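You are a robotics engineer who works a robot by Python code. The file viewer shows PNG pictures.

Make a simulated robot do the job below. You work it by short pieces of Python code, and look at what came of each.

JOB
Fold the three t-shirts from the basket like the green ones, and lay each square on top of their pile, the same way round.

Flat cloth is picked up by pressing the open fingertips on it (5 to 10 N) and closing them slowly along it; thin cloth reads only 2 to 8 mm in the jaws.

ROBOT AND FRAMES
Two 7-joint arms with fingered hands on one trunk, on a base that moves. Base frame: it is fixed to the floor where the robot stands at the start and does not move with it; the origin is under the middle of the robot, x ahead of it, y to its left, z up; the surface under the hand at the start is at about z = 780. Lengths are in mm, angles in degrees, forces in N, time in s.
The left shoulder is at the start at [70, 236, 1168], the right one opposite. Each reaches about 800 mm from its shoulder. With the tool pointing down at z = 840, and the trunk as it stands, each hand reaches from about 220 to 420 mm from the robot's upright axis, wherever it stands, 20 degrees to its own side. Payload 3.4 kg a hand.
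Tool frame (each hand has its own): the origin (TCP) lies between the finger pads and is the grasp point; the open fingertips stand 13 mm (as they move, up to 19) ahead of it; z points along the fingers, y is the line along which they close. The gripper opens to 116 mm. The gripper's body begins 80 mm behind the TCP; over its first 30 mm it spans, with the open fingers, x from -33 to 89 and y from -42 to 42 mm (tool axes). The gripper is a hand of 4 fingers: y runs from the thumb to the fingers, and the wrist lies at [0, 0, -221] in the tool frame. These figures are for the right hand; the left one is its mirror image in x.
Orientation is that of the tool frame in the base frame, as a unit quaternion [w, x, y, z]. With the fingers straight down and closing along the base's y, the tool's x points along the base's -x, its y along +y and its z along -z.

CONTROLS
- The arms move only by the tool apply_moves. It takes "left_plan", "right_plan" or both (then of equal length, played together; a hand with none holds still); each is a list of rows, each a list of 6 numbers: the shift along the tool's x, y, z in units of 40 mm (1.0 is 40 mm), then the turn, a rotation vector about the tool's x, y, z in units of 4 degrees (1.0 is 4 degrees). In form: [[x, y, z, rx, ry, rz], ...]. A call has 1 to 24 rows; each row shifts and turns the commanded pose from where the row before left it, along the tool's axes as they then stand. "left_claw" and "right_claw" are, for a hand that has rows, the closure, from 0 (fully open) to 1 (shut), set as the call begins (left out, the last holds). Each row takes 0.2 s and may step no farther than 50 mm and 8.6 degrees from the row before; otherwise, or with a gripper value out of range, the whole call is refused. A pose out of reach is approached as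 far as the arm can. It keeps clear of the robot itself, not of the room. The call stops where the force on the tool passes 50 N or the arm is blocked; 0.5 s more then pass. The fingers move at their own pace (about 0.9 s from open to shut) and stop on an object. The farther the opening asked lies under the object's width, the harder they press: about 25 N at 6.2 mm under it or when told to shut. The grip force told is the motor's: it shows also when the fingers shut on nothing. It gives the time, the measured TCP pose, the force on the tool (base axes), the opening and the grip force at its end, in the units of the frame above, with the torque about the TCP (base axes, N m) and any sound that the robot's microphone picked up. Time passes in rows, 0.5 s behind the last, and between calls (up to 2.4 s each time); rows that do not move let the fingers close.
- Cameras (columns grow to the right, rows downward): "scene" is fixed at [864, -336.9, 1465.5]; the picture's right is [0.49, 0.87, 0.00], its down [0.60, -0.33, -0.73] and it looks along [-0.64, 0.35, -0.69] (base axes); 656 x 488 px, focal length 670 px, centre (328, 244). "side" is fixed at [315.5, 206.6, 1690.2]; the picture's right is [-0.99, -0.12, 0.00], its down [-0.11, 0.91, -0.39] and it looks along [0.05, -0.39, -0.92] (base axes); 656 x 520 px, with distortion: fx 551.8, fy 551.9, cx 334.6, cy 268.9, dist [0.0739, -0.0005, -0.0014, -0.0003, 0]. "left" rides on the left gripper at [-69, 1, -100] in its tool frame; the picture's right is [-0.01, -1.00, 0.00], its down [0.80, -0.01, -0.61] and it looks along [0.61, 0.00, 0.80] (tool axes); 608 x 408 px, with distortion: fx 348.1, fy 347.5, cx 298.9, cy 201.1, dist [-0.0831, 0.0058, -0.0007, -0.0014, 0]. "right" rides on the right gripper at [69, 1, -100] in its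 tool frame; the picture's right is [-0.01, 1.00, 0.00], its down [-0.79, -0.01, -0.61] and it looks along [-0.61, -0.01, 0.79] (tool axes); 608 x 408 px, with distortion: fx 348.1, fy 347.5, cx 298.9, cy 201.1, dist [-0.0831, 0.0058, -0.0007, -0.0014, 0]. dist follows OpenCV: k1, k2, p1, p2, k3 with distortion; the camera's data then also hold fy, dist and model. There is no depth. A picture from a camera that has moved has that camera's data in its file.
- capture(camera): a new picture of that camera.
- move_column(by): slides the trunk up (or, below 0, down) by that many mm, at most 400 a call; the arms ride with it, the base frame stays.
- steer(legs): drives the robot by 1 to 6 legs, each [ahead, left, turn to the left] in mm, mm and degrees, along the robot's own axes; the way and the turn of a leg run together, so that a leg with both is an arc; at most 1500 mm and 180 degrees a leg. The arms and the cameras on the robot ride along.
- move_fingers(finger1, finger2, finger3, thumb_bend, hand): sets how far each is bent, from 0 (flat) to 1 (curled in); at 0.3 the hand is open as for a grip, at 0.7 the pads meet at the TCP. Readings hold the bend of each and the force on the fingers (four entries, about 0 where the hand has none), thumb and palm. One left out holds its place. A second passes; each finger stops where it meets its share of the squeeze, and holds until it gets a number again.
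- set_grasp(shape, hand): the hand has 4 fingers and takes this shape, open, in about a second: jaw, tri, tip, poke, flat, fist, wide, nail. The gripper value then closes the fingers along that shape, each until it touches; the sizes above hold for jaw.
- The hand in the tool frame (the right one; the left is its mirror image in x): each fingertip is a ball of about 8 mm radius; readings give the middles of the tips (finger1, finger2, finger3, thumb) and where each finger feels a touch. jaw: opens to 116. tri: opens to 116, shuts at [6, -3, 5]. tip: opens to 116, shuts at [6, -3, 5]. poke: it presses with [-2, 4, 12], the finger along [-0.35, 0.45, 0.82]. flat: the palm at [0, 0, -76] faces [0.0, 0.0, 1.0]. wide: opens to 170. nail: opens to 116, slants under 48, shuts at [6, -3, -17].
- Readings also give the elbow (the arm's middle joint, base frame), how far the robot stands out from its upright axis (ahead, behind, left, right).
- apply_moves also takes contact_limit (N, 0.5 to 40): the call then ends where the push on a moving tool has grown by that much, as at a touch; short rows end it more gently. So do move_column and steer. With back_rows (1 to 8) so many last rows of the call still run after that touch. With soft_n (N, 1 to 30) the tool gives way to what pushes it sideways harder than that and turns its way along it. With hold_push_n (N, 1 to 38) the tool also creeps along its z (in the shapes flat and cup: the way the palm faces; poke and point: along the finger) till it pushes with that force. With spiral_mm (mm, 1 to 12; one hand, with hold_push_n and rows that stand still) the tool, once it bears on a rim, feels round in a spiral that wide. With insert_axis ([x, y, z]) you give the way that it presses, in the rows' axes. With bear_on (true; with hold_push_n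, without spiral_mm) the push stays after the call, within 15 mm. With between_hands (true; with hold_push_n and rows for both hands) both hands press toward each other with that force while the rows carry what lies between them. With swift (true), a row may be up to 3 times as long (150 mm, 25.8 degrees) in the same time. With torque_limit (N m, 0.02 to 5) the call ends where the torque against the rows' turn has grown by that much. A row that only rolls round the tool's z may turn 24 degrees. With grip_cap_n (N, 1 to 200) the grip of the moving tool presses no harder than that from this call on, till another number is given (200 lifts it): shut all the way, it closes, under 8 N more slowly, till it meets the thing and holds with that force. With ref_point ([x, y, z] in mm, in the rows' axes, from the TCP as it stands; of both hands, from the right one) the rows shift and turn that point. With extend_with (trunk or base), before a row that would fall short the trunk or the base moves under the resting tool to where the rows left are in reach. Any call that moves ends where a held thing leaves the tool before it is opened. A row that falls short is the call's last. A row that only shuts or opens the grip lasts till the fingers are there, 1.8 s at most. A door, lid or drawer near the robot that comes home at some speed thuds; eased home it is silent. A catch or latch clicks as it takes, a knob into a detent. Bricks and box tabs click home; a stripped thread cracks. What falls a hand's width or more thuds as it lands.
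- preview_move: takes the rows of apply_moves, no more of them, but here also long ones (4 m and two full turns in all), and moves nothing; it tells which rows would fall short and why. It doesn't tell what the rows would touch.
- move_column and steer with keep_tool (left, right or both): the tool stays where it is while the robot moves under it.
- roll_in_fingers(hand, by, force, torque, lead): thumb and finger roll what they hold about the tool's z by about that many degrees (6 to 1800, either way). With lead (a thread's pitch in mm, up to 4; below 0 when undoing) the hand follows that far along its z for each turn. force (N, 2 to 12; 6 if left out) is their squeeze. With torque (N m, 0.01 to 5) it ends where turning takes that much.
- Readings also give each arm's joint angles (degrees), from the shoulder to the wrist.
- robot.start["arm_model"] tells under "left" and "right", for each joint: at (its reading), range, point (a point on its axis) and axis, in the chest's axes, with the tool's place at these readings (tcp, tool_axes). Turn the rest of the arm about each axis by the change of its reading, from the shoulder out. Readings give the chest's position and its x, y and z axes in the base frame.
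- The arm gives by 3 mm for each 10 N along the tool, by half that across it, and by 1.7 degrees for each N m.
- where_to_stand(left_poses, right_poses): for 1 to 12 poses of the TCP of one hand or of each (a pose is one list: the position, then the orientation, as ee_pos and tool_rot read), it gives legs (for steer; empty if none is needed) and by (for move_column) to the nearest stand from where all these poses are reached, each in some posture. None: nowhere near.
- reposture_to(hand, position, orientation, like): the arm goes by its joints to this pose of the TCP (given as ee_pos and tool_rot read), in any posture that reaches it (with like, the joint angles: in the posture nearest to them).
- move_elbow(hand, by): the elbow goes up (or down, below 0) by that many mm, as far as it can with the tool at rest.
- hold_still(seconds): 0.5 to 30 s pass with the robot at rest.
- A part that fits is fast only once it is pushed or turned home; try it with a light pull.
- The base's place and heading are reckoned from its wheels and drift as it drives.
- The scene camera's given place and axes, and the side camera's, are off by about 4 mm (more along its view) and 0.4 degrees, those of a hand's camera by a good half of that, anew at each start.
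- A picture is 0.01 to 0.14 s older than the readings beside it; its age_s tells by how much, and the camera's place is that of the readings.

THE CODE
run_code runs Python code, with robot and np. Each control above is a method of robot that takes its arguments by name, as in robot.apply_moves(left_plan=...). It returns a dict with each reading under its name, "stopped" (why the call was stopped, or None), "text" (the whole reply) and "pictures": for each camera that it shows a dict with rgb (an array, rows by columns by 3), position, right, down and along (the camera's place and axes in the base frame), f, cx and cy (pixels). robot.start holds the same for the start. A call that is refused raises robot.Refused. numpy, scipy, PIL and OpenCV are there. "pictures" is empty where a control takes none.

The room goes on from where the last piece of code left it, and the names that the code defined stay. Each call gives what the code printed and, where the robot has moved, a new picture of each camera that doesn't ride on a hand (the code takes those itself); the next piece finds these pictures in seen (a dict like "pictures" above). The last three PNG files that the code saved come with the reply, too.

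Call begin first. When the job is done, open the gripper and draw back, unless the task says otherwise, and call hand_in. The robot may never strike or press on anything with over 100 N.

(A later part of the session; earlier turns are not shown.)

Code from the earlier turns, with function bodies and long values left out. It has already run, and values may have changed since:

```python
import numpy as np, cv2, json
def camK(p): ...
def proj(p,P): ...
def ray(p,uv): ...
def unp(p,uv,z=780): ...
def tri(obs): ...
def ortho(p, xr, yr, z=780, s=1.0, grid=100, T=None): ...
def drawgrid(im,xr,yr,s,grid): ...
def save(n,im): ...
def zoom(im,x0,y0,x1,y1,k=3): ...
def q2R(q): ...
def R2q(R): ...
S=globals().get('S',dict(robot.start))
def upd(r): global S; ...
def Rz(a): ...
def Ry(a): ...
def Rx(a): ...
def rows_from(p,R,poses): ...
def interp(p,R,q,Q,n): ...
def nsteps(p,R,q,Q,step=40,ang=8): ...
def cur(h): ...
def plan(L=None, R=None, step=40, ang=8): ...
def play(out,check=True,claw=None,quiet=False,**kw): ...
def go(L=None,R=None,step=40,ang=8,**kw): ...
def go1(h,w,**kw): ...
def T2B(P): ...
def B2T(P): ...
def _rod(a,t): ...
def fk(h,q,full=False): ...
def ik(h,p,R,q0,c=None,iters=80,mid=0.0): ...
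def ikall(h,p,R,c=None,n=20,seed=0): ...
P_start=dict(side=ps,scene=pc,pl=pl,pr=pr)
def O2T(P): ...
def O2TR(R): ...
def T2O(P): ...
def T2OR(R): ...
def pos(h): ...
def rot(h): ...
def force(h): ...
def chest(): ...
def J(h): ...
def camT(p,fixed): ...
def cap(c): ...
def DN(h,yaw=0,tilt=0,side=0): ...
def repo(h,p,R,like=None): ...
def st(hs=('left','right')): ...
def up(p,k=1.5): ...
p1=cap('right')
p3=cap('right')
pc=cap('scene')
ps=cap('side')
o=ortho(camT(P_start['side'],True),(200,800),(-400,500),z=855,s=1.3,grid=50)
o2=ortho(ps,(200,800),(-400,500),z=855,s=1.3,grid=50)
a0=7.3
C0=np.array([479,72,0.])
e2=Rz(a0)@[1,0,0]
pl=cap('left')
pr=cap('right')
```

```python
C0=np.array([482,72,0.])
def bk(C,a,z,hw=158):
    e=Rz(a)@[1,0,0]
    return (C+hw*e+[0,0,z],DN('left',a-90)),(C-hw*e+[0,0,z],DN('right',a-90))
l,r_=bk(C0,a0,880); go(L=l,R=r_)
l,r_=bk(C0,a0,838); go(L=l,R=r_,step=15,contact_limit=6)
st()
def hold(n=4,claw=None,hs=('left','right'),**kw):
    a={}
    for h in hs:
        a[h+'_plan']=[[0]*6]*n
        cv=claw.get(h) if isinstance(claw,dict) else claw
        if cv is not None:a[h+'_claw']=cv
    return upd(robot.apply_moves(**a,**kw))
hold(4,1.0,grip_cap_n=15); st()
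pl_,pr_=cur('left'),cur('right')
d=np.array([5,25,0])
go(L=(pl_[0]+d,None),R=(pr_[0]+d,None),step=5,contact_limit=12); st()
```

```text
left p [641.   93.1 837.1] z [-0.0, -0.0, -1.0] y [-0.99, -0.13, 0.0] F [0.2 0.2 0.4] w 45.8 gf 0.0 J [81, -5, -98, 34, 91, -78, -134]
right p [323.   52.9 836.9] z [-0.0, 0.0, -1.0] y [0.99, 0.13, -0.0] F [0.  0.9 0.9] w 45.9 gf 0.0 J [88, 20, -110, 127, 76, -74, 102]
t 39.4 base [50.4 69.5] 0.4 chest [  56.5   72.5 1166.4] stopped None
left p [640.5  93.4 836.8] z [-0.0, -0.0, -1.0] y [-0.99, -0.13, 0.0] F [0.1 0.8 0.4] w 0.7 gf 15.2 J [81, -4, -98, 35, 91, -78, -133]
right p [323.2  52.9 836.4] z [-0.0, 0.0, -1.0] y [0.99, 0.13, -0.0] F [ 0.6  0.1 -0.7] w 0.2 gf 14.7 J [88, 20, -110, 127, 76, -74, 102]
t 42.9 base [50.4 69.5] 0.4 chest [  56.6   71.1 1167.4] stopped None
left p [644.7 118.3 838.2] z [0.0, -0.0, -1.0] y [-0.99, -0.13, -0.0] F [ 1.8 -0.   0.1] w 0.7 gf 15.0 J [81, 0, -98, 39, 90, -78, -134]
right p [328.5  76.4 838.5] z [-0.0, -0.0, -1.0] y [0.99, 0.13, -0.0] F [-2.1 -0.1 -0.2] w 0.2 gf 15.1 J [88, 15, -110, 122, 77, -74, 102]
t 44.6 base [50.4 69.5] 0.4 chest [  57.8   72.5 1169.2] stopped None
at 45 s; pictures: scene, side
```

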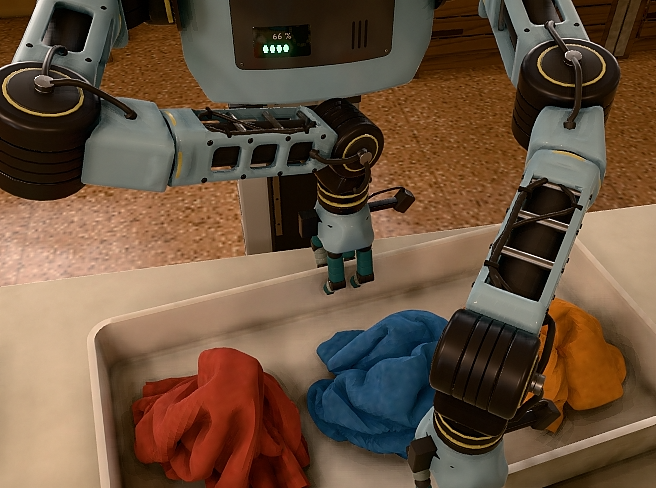

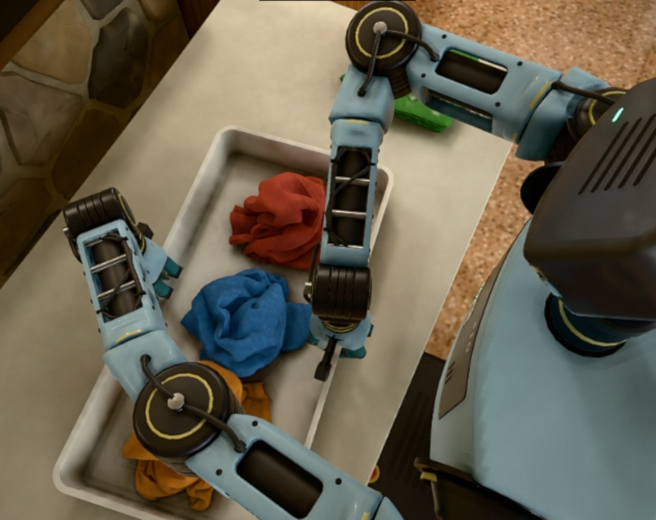

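```python
Cc=(pos('left')+pos('right'))/2; Cc[2]=0
C1=np.array([540,230,0.])
Ls=[];Rs=[]
for t in np.linspace(0,1,25)[1:]:
    l,r_=bk(Cc+(C1-Cc)*t,a0+(90-a0)*t,839,158.5);Ls.append(l);Rs.append(r_)
go(L=Ls,R=Rs,contact_limit=15); st()
```

```text
left p [540.3 388.4 837.9] z [-0.0, -0.0, -1.0] y [0.01, -1.0, 0.0] F [ 0.9  3.8 -4.4] w 1.2 gf 14.8 J [86, 59, -104, 94, 87, -73, -55]
right p [541.   73.  837.8] z [-0.01, -0.01, -1.0] y [0.0, 1.0, -0.01] F [-1.9 -2.7  1.6] w 0.1 gf 14.5 J [89, 10, -108, 77, 93, -72, -23]
t 57.8 base [50.4 69.5] 0.4 chest [  55.8   73.5 1170. ] stopped None
at 58 s; pictures: scene, side
```

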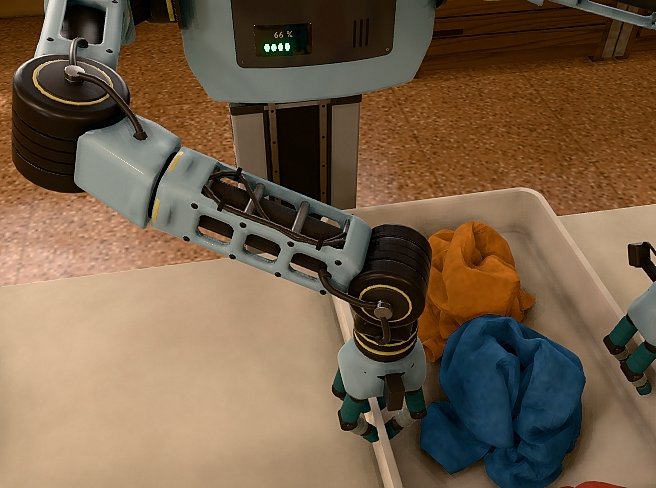

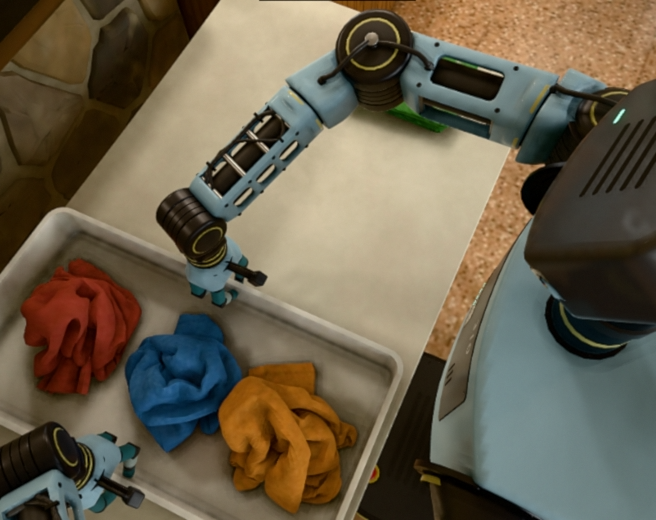

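```python
r=upd(robot.steer(legs=[[25,200,0]],contact_limit=15)); st()
Cc=(pos('left')+pos('right'))/2;print(Cc)
d=np.array([540,555,839])-Cc
go(L=(pos('left')+d,None),R=(pos('right')+d,None),step=15,contact_limit=15); st()
```

```text
left p [561.  601.9 838.7] z [-0.01, 0.0, -1.0] y [0.01, -1.0, -0.0] F [ 0.5  3.3 -3.5] w 1.2 gf 15.4 J [86, 59, -104, 94, 87, -73, -55]
right p [564.6 284.1 837.4] z [0.0, -0.01, -1.0] y [-0.0, 1.0, -0.01] F [ 0.  -4.9  1.3] w 0.1 gf 14.9 J [89, 10, -108, 77, 93, -72, -23]
t 69.2 base [ 75.8 282.3] 0.7 chest [  80.   283.9 1169.7] stopped None
[562.8 443.  838. ]
left p [537.8 714.  838.5] z [-0.01, -0.0, -1.0] y [0.01, -1.0, 0.0] F [ 0.9  2.9 -4.2] w 1.1 gf 15.2 J [87, 72, -105, 90, 89, -72, -72]
right p [543.5 397.9 836.8] z [-0.0, -0.0, -1.0] y [-0.0, 1.0, -0.0] F [ 0.9 -4.1  0.9] w 0.1 gf 15.0 J [86, -12, -107, 57, 95, -75, -21]
t 74.3 base [ 75.8 282.2] 0.7 chest [  79.5  284.1 1166.4] stopped None
at 74 s; pictures: scene, side
```

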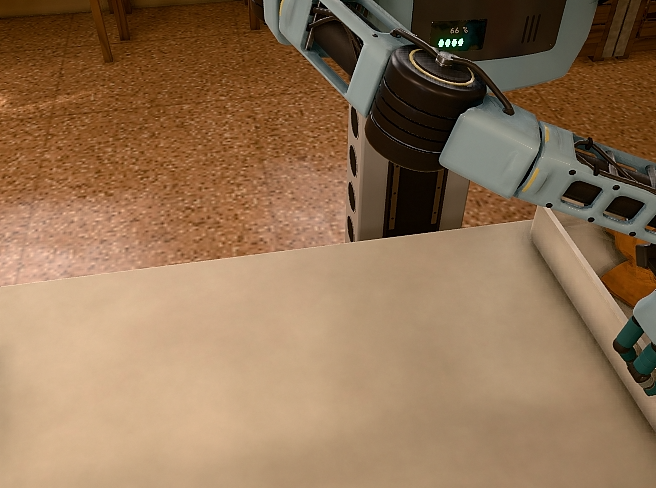

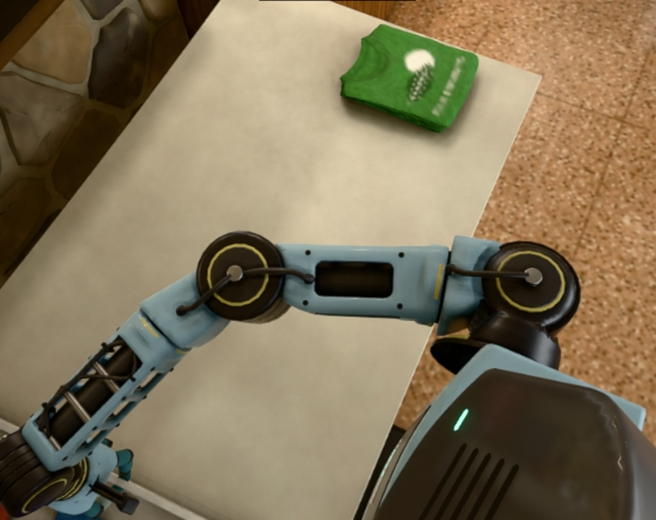

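```python
hold(3,0.62,grip_cap_n=200)
go(L=(pos('left')+[0,0,110],None),R=(pos('right')+[0,0,110],None),step=25)
go(L=([470,555,1120],DN('left',0,-25)),R=([400,50,1050],DN('right',0,0)),claw=0)
pl=cap('left');save('a',up(pl,2));st()
```

```text
left p [ 470.8  551.9 1121.9] z [-0.42, 0.0, -0.91] y [0.0, -1.0, -0.0] F [ 0.4 -0.2 -0.1] w 115.2 gf 0.0 J [128, 50, -114, 91, 130, -115, -49]
right p [ 402.2   49.3 1050. ] z [0.0, -0.0, -1.0] y [-0.0, 1.0, -0.0] F [-0.2  0.7  0. ] w 116.1 gf 0.1 J [114, 74, -92, 136, 110, -100, -26]
t 81.3 base [ 75.8 282.2] 0.7 chest [  77.8  280.  1168.4] stopped None
at 81 s; pictures: scene, side, a.png
```

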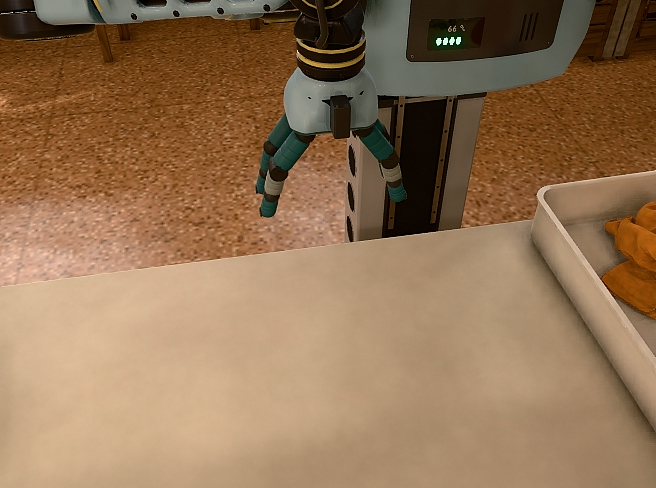

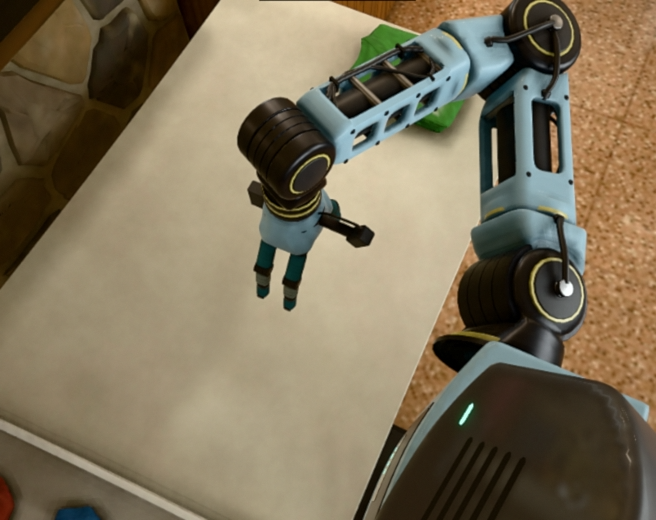

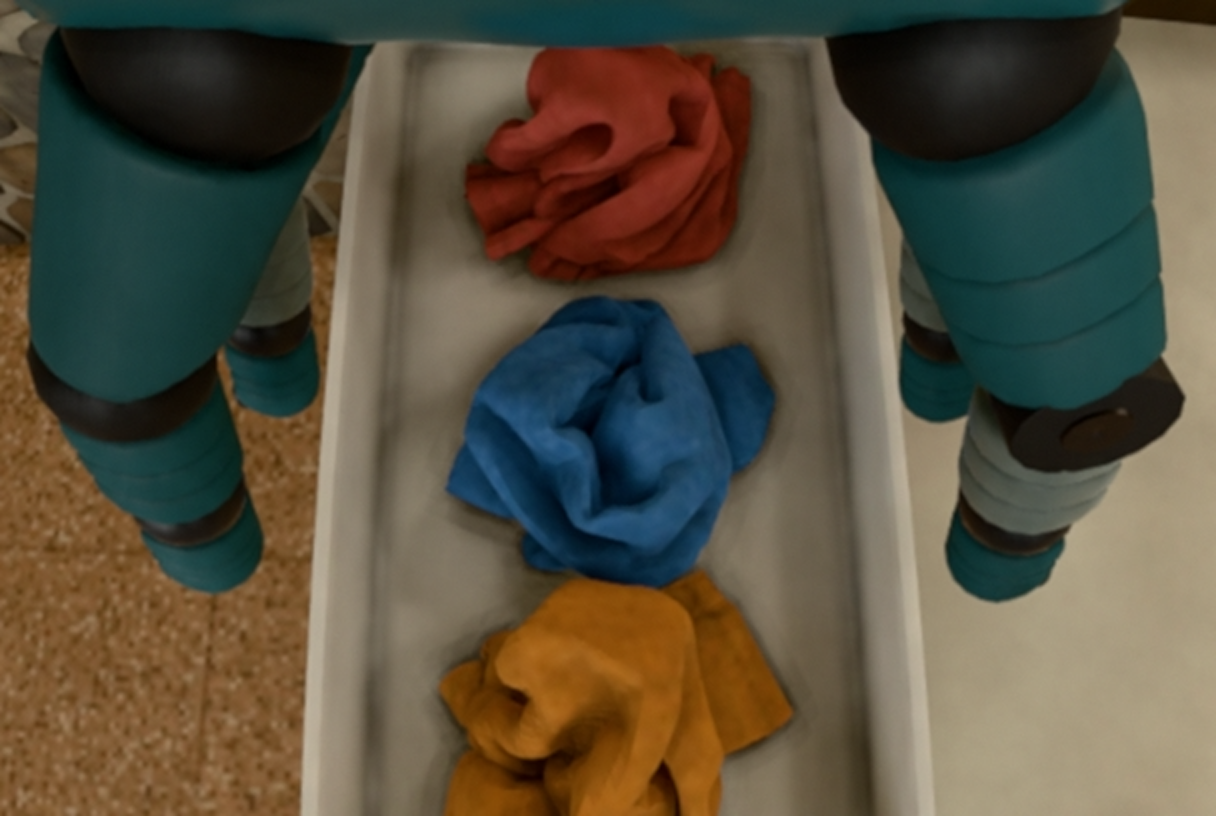

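```python
go(L=([370,520,1010],DN('left',0,-25)))
pl=cap('left');save('a',up(pl,2));st()
save('o',ortho(pl,(230,530),(380,700),z=788,s=3,grid=50))
```

```text
left p [ 371.4  516.5 1008.6] z [-0.42, 0.0, -0.91] y [0.0, -1.0, -0.0] F [-0.2 -0.5  0.3] w 115.2 gf 0.1 J [124, 63, -119, 125, 123, -97, -34]
right p [ 402.4   49.6 1050. ] z [0.0, -0.0, -1.0] y [-0.0, 1.0, -0.0] F [0.5 0.1 0.3] w 116.1 gf 0.0 J [114, 74, -92, 136, 109, -100, -26]
t 83.1 base [ 75.8 282.2] 0.7 chest [  78.9  280.9 1172.6] stopped None
at 83 s; pictures: scene, side, a.png, o.png
```

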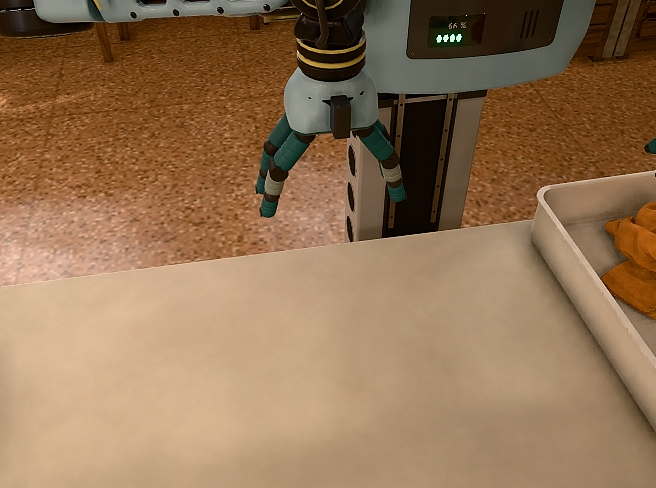

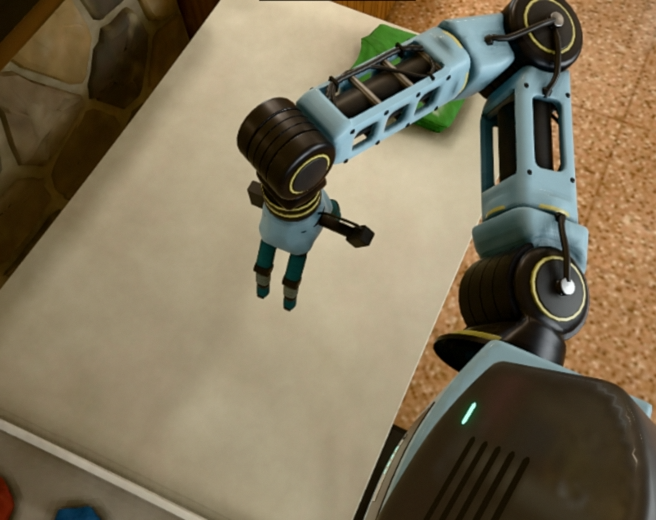

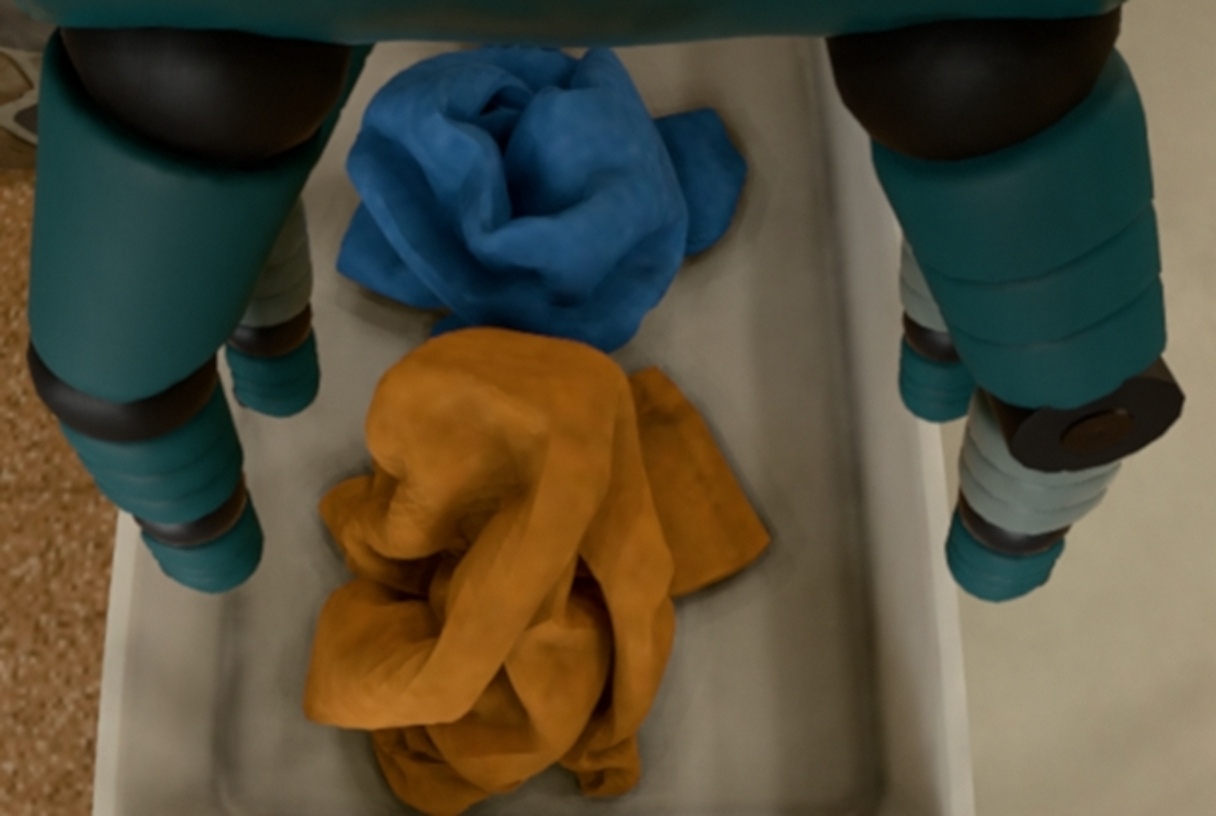

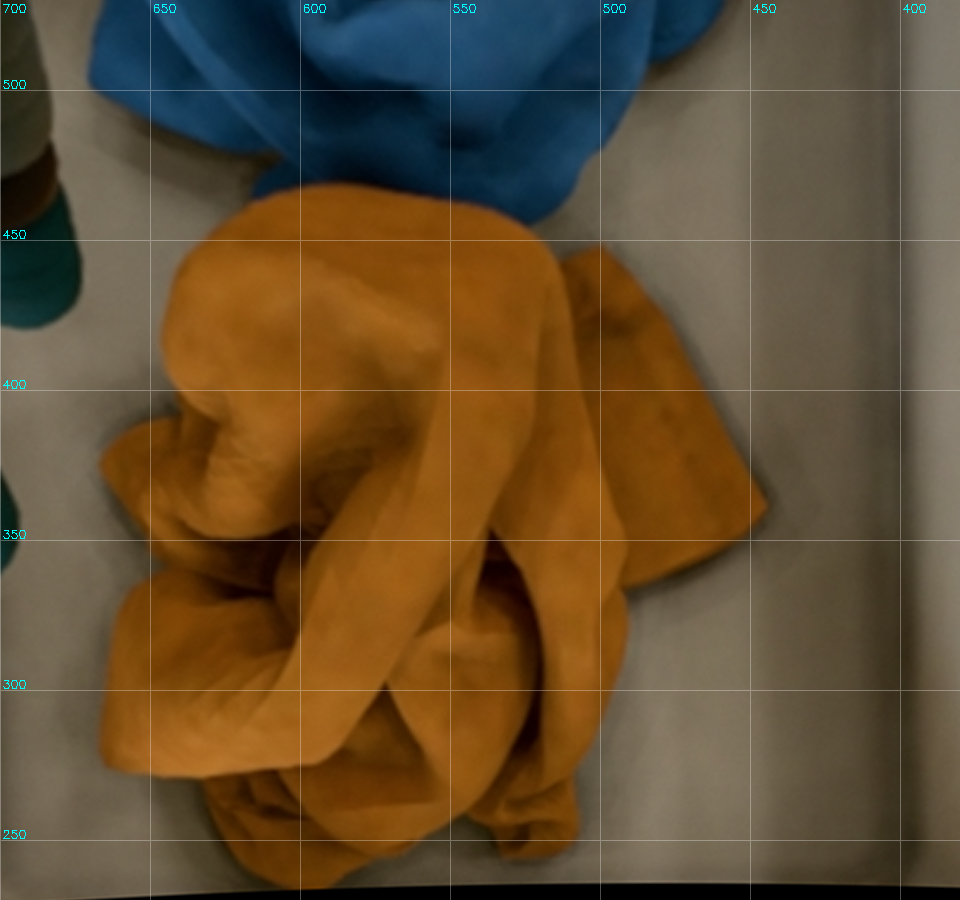

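```python
def clw(w): return float(np.clip(1-w/116,0,1))
def touch(h,dz=40,lim=3,step=5):
    p,R=cur(h)
    return go1(h,(p+R[:,2]*dz,R),step=step,contact_limit=lim,quiet=True)
go(L=([385,474,900],DN('left',-58)),claw=clw(45))
go(L=([385,474,815],DN('left',-58)),step=25)
r=touch('left',30,3);print(r['stopped']);st(['left']);print(S['left_fingertips'])
p1=cap('left')
hold(3,None,hs=['left'],hold_push_n=6);st(['left'])
for w in (33,22,11,0):
    hold(2,clw(w),hs=['left'],hold_push_n=6);st(['left'])
print(S['text'])
p2=cap('left')
go(L=(pos('left')+[0,0,60],None),step=10);st(['left'])
p3=cap('left')
save('a',np.vstack([np.hstack([up(p1,1),up(p2,1)]),np.hstack([up(p3,1),up(p3,1)*0])]))
```

```text
stopped in row 6 (left hand): the force on the tool changed by as much as was asked; the commanded pose now lies on the row's line, as far along as the tool got
left p [384.8 474.8 798.7] z [0.0, -0.0, -1.0] y [-0.85, -0.53, -0.0] F [-0.4  0.6  0.4] w 44.4 gf 0.1 J [93, 57, -126, 133, 67, -65, -68]
t 88.3 base [ 75.8 282.2] 0.7 chest [  78.   282.2 1165.1] stopped stopped in row 6 (left hand): the force on the tool changed by as much as was asked; the commanded pose now lies on the row's line, as far along as the tool got
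[[-18.7, 30.3, 3.3], [18.7, 31.1, 4.8], [19.2, -30.8, 4.5], [-18.6, -30.1, 5.2]]
left p [384.3 474.1 799.2] z [0.0, -0.0, -1.0] y [-0.85, -0.53, -0.0] F [-0.4  0.6  6.5] w 45.8 gf 0.1 J [93, 57, -126, 133, 67, -65, -68]
t 89.2 base [ 75.8 282.2] 0.7 chest [  77.2  281.8 1165.4] stopped None
left p [384.3 473.7 797.3] z [0.0, -0.0, -1.0] y [-0.85, -0.53, 0.0] F [-0.2 -0.3 -0.4] w 19.6 gf 6.4 J [93, 57, -126, 133, 67, -65, -67]
t 90.2 base [ 75.8 282.2] 0.7 chest [  77.8  282.2 1165.2] stopped None
left p [385.5 473.2 798.2] z [0.0, 0.0, -1.0] y [-0.85, -0.53, -0.0] F [ 0.6 -0.2 11.7] w 23.8 gf 0.0 J [93, 57, -126, 133, 67, -65, -67]
t 91.7 base [ 75.8 282.2] 0.7 chest [  76.8  282.  1165.7] stopped None
left p [383.8 474.4 797.1] z [0.0, -0.0, -1.0] y [-0.85, -0.53, 0.0] F [-0.   0.4  1.4] w 12.4 gf 10.9 J [93, 57, -126, 133, 67, -65, -68]
t 92.7 base [ 75.8 282.2] 0.7 chest [  79.   282.7 1165.4] stopped None
left p [384.  474.3 796.7] z [0.0, -0.0, -1.0] y [-0.85, -0.53, -0.0] F [0.6 0.8 5.9] w 10.0 gf 25.7 J [93, 57, -126, 133, 67, -65, -68]
t 94.0 base [ 75.8 282.2] 0.7 chest [  78.7  282.7 1165.5] stopped None
t: 94.0
left_ee_pos: [511.8, 332.4, 796.7]
left_tool_rot: [0.0, 0.789, -0.615, 0.001]
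left_contact_force: [0.8, 0.6, 5.9]
left_mean force: [0.35, 0.79, 5.32]
left_torque: [0.17, 0.07, 0.03]
left_grip_width: 10.0
left_finger_force: 25.7
left_shape: jaw
left_bend: [0.71, 0.72, 0.72, 0.67]
left_finger forces: [0.0, 0.0, 0.0, 0.0, 0.0, 0.0]
left_fingertips: [[-19.0, 8.1, 2.3], [18.9, 4.6, 1.2], [19.3, -5.3, 0.8], [-19.2, -9.2, 1.6]]
left_joint angles: [92.7, 56.7, -125.8, 133.0, 66.6, -65.1, -67.5]
left_elbow: [522.8, 603.3, 1156.5]
right_ee_pos: [396.4, -79.0, 1050.0]
right_tool_rot: [0.001, 0.155, 0.988, -0.001]
right_contact_force: [0.2, 0.1, 0.4]
right_mean force: [0.1, -0.2, -0.34]
right_torque: [-0.01, 0.03, 0.01]
right_grip_width: 116.1
right_finger_force: 0.0
right_shape: jaw
right_bend: [0.3, 0.3, 0.3, 0.3]
right_finger forces: [0.0, 0.1, 0.0, 0.0, 0.0, 0.0]
right_fingertips: [[18.8, 66.5, 4.9], [-19.3, 65.8, 5.1], [-19.1, -66.0, 5.0], [18.9, -66.2, 4.9]]
right_joint angles: [114.7, 73.8, -91.5, 135.8, 110.5, -100.3, -25.7]
right_elbow: [170.4, -273.4, 1210.0]
left joints allow a turn about the tool's z of: [110.0, -250.0]
trunk travel left (down, up): [-672.0, 268.0]
robot x, y, heading: [159.3, 245.0, -17.3]
stands out: [369.0, 263.0, 522.0, 554.0]
chest position: [162.2, 244.5, 1165.5]
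chest axes: [[0.9546, -0.2978, -0.0017], [0.2978, 0.9546, 0.0003], [0.0015, -0.0008, 1.0]]
left p [383.6 473.9 854.8] z [0.0, -0.0, -1.0] y [-0.85, -0.53, -0.0] F [ 0.1  0.3 -1.4] w 10.0 gf 25.0 J [100, 61, -121, 139, 76, -72, -70]
t 95.7 base [ 75.8 282.2] 0.7 chest [  78.9  282.8 1165.5] stopped None
at 96 s; pictures: scene, side, a.png
```

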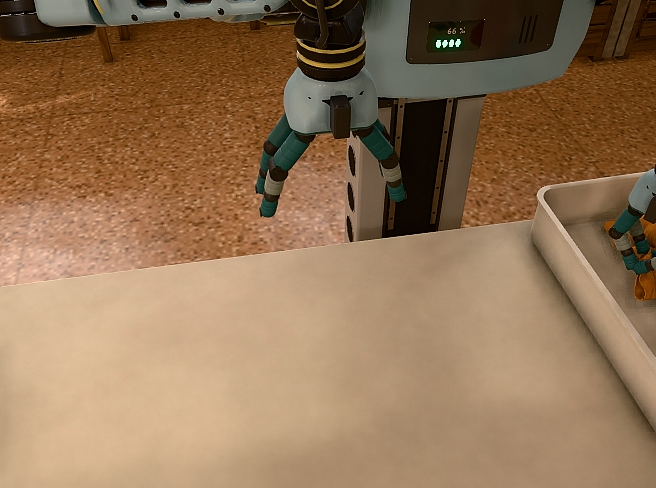

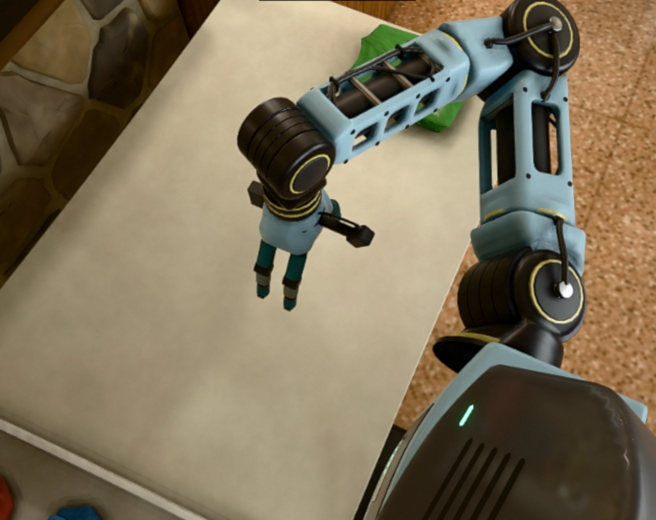

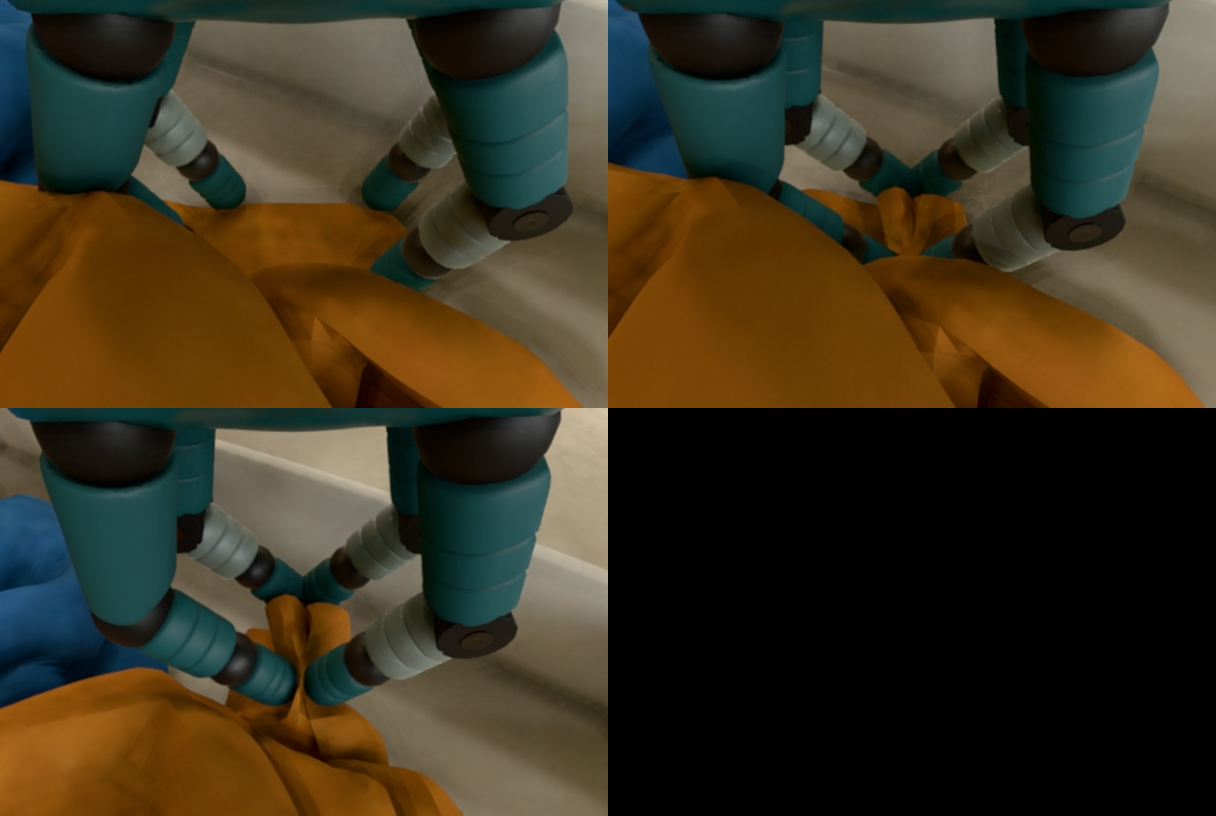

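```python
go(L=[([400,500,1000],DN('left',-58)),([420,510,1150],DN('left',-45,25)),([440,500,1350],DN('left',-30,65))],step=30)
st()
go(R=([420,60,1050],DN('right',90,35)))
pr=cap('right');save('a',up(pr,1.5))
```

```text
left p [ 442.4  497.7 1347.8] z [0.78, -0.45, -0.42] y [-0.5, -0.87, 0.0] F [-0.1 -0.3 -0.6] w 10.0 gf 24.8 J [145, 83, -78, 126, 112, -75, -62]
right p [ 401.8   48.7 1050.5] z [0.0, -0.0, -1.0] y [-0.0, 1.0, -0.0] F [ 0.5 -0.4 -0.4] w 116.1 gf 0.0 J [114, 74, -92, 136, 110, -100, -26]
t 99.9 base [ 75.8 282.2] 0.7 chest [  78.5  281.7 1167.8] stopped None
at 104 s; pictures: scene, side, a.png
```

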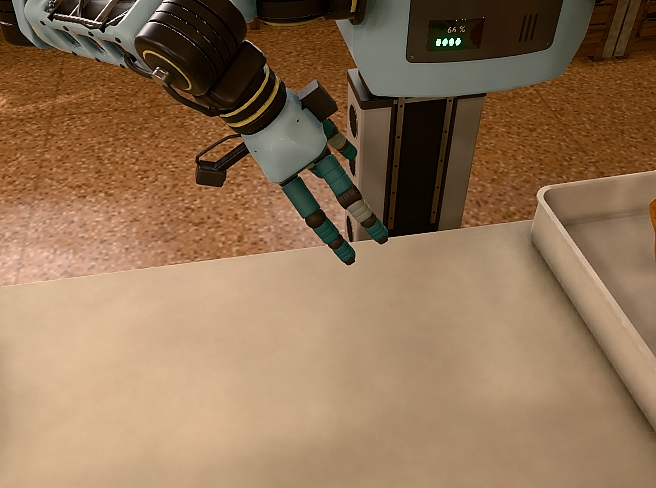

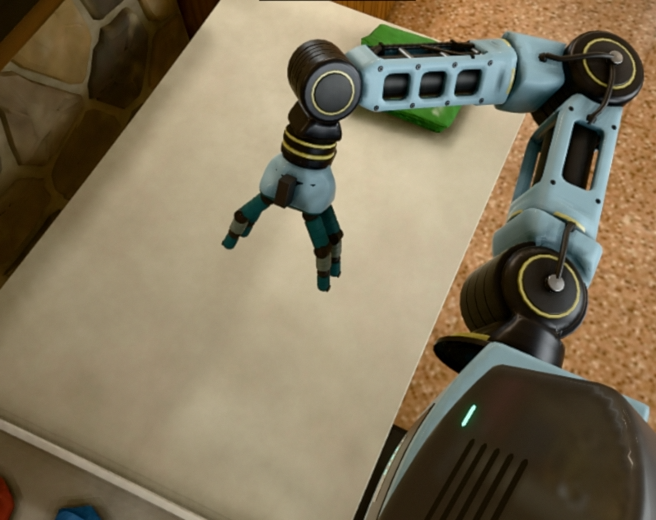

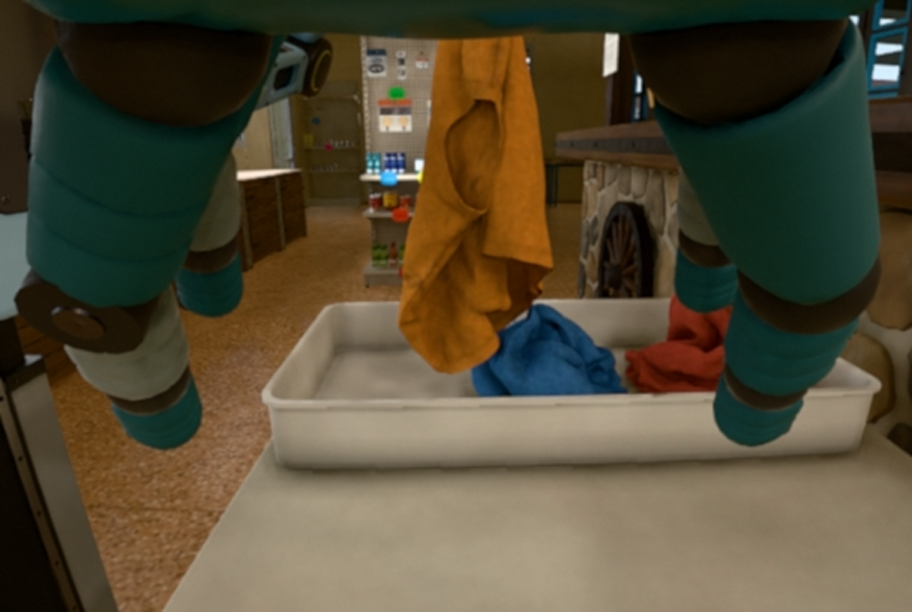

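```python
go(L=([450,500,1400],DN('left',-45,70)),step=25)
r=upd(robot.steer(legs=[[-20,-280,-0.7]]))
go(L=([500,170,1400],DN('left',-60,70)),R=([470,-220,1120],DN('right',85,50)),step=20)
hold(6)
st()
pr=cap('right');save('a',up(pr,2))
```

```text
left p [ 499.1  172.6 1401. ] z [0.47, -0.81, -0.34] y [-0.87, -0.5, -0.0] F [ 0.4  0.4 -0.2] w 10.5 gf 25.0 J [129, 67, -77, 98, 135, -66, -102]
right p [ 468.3 -218.7 1121.3] z [0.07, 0.77, -0.64] y [-1.0, 0.09, 0.0] F [ 0.4  0.4 -0.3] w 116.1 gf 0.1 J [103, 85, -86, 112, 139, -76, -146]
t 110.6 base [56.8  2.6] 0.2 chest [  61.6    1.5 1166.6] stopped None
at 111 s; pictures: scene, side, a.png
```

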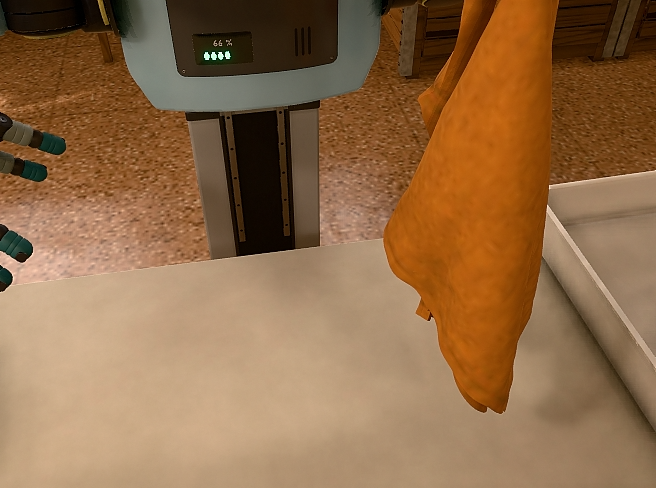

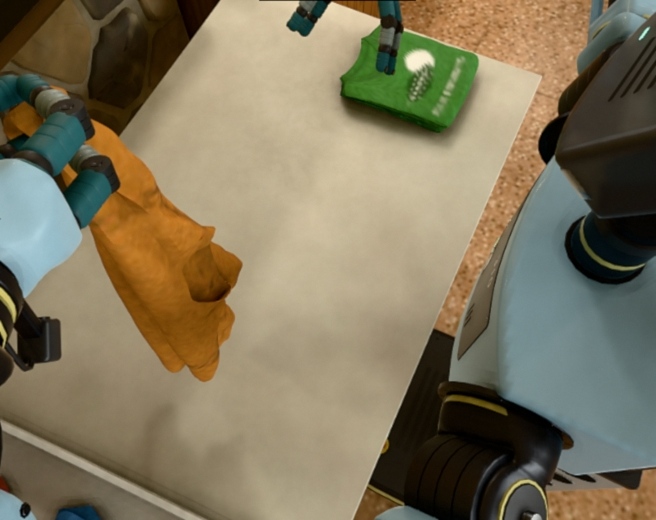

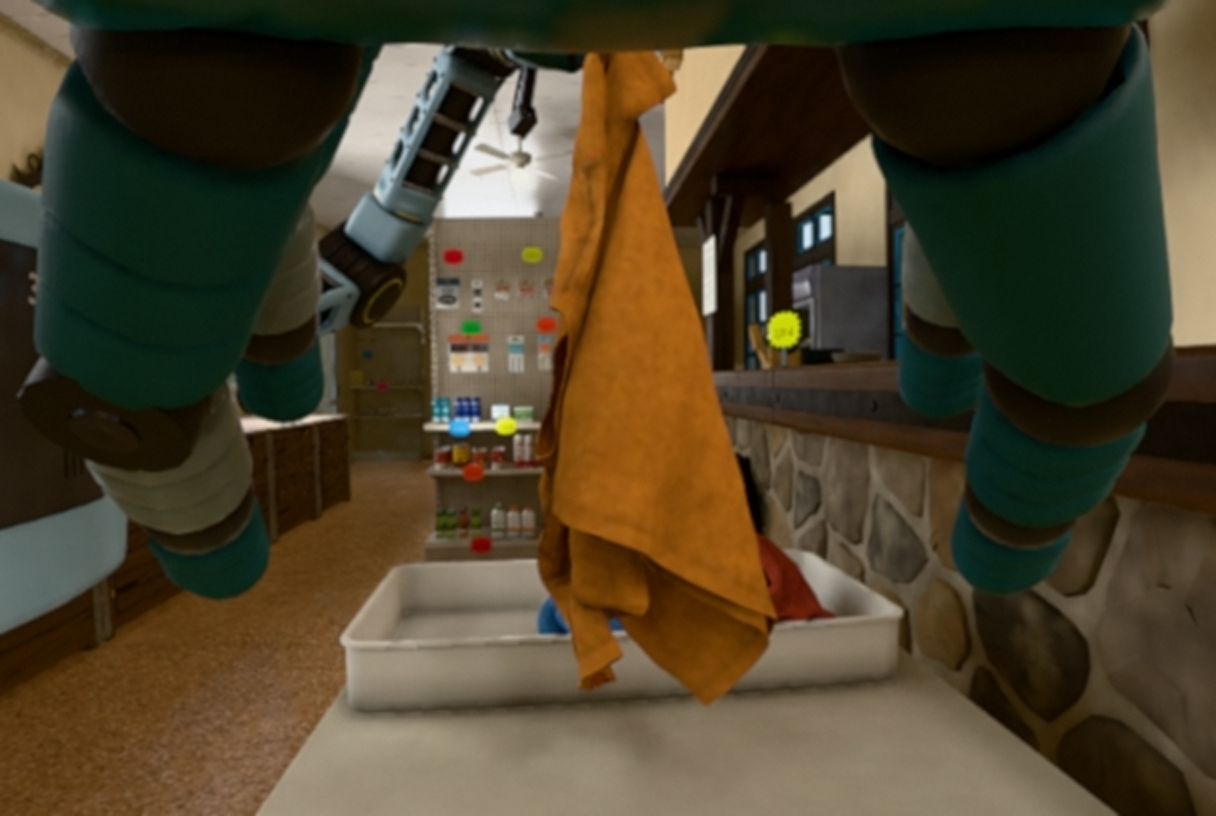

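```python
pc=cap('scene');ps=cap('side')
def U(u,v,k=2): return (607.5-(u+.5)/k,407.5-(v+.5)/k)
print(tri([(pr,U(597,685)),(pc,(424,318))]))
print(tri([(pr,U(708,702)),(pc,(492,412))]))
go(R=([400,-60,1000],DN('right',70,40)),step=25)
pr2=cap('right');save('a',up(pr2,2));st()
save('b',np.hstack([zoom(pc['rgb'],370,0,570,430,2)[:800],zoom(ps['rgb'],90,130,290,400,3)[:800]]))
```

```text
(array([486.5, 137.5, 916.9]), [1.9, 1.9])
(array([580.8, 186.8, 872.9]), [5.8, 5.8])
PREVIEW: ['right hand would fall short: row 9 (row 9: joint 4 at its end (1 is at the shoulder); short by 24.0 mm and 2.0 degrees; the last pose is in reach with the trunk moved by -100.0 mm; with extend_with the robot looks for a place from which the rows are in reach)']
Traceback (most recent call last):
  File "code23", line 6, in <module>
    go(R=([400,-60,1000],DN('right',70,40)),step=25)
    ~~^^^^^^^^^^^^^^^^^^^^^^^^^^^^^^^^^^^^^^^^^^^^^^
RuntimeError: would fall short
at 113 s; pictures: scene, side
```

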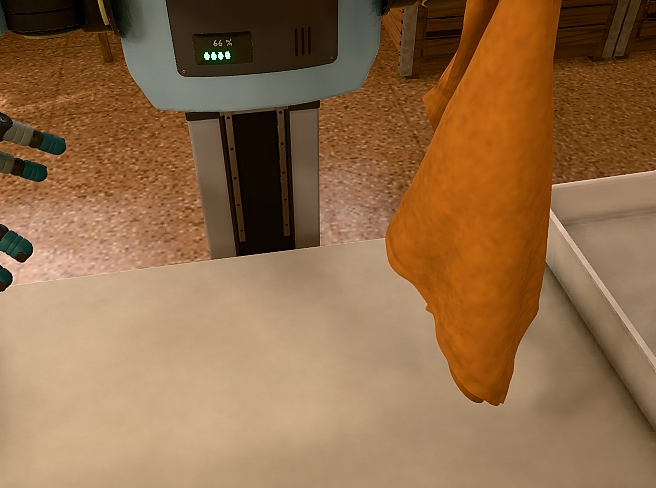

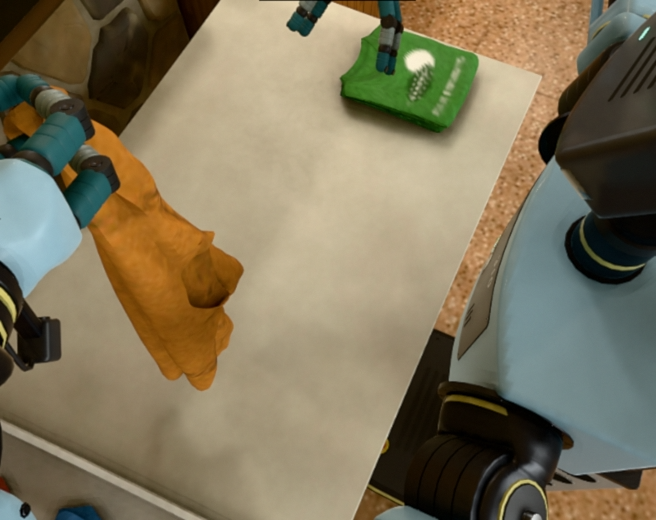

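```python
go(R=([450,-30,980],DN('right',80,45)),step=25)
upd(robot.hold_still(seconds=3))
pr2=cap('right');pc=cap('scene');ps=cap('side');save('a',up(pr2,2));st()
```

```text
left p [ 498.6  172.  1402.2] z [0.47, -0.81, -0.34] y [-0.87, -0.5, -0.0] F [ 0.1  0.6 -0.4] w 10.5 gf 24.9 J [130, 67, -79, 98, 135, -65, -103]
right p [452.9 -31.2 976.5] z [0.12, 0.69, -0.71] y [-0.99, 0.17, -0.0] F [ 0.2  0.6 -0.2] w 116.1 gf 0.1 J [96, 60, -104, 129, 99, -38, -107]
t 119.8 base [56.8  2.6] 0.2 chest [  60.4    2.3 1166.6] stopped None
at 120 s; pictures: scene, side, a.png
```

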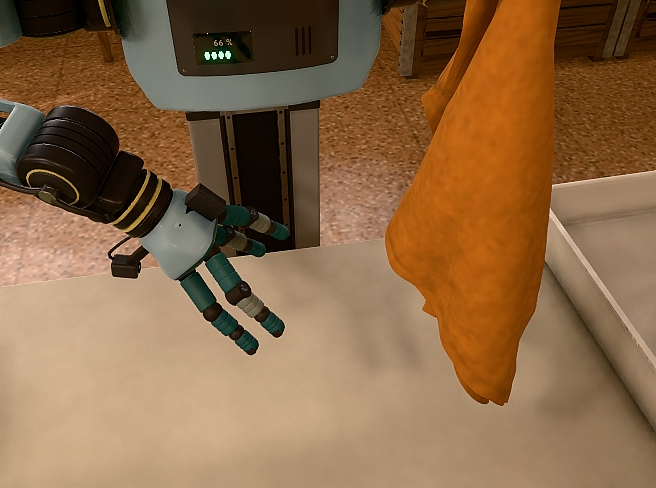

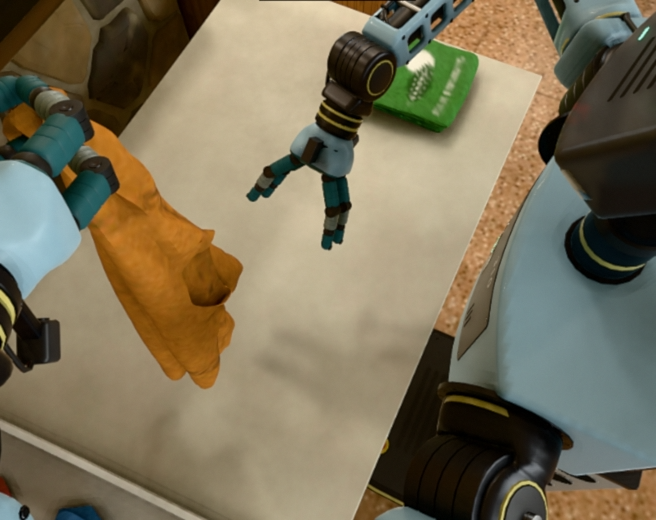

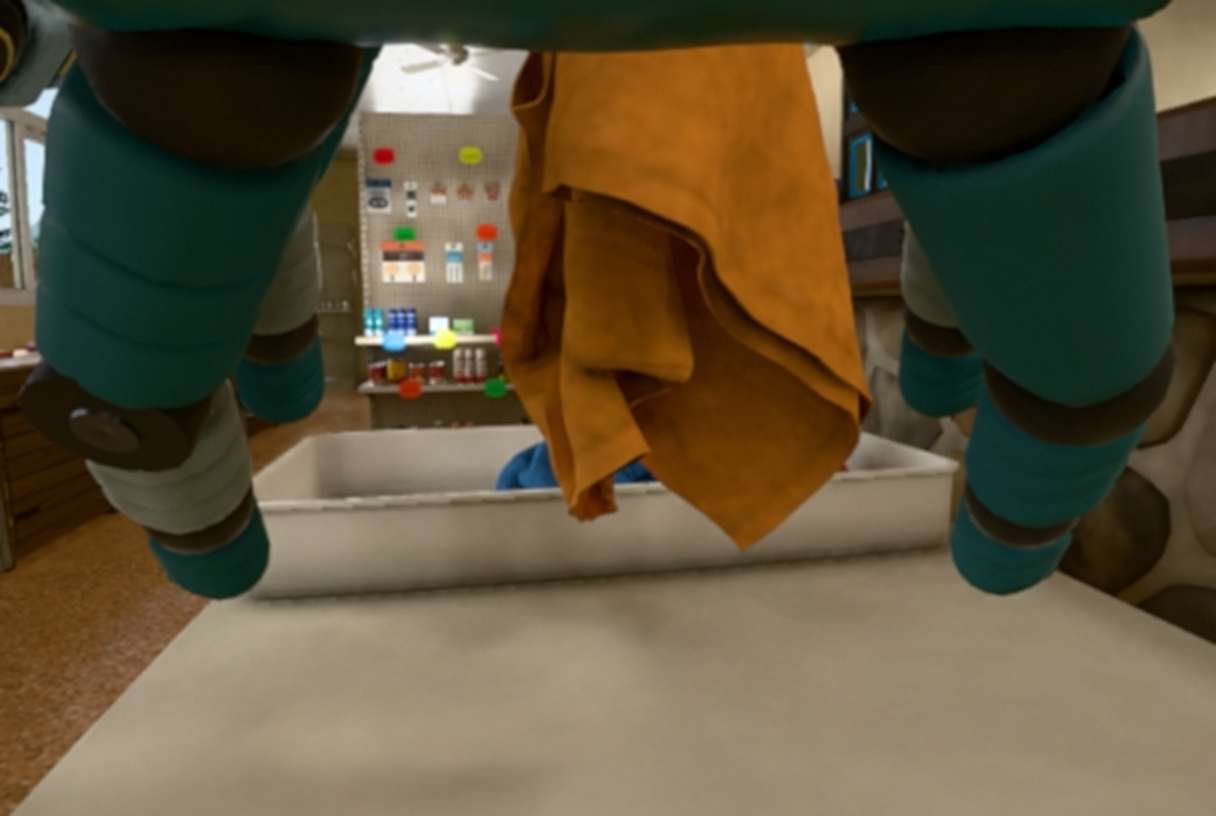

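```python
print(tri([(pr2,U(590,518)),(pc,(432,316)),(pr,U(597,685))]))
print(tri([(pr2,U(648,452)),(pc,(422,310)),(pr,U(622,652))]))
print(tri([(pr2,U(545,190)),(pc,(386,240)),(pr,U(550,515))]))
print(tri([(pr2,U(745,548)),(pc,(490,404))]))
go(R=([483,80,945],DN('right',85,60)),step=20,claw=clw(70))
pr3=cap('right');save('a',up(pr3,2));st()
```

```text
(array([479.6, 150.3, 909.7]), [7.7, 2.4, 7.0])
(array([498.3, 129.7, 943.1]), [4.6, 1.2, 4.6])
(array([ 458.9,   94.6, 1038.1]), [9.8, 19.8, 12.0])
(array([567.5, 191.2, 869.2]), [7.7, 7.7])
left p [ 498.4  172.4 1402.2] z [0.47, -0.81, -0.34] y [-0.87, -0.5, -0.0] F [-0.6  0.3 -0.4] w 10.5 gf 25.0 J [130, 67, -79, 98, 135, -66, -102]
right p [481.7  80.7 944.7] z [0.07, 0.86, -0.5] y [-1.0, 0.08, -0.0] F [ 0.2 -0.3 -0.2] w 70.7 gf 0.1 J [80, 40, -99, 112, 104, -22, -121]
t 121.6 base [56.8  2.6] 0.2 chest [  62.8    1.9 1166.6] stopped None
at 122 s; pictures: scene, side, a.png
```

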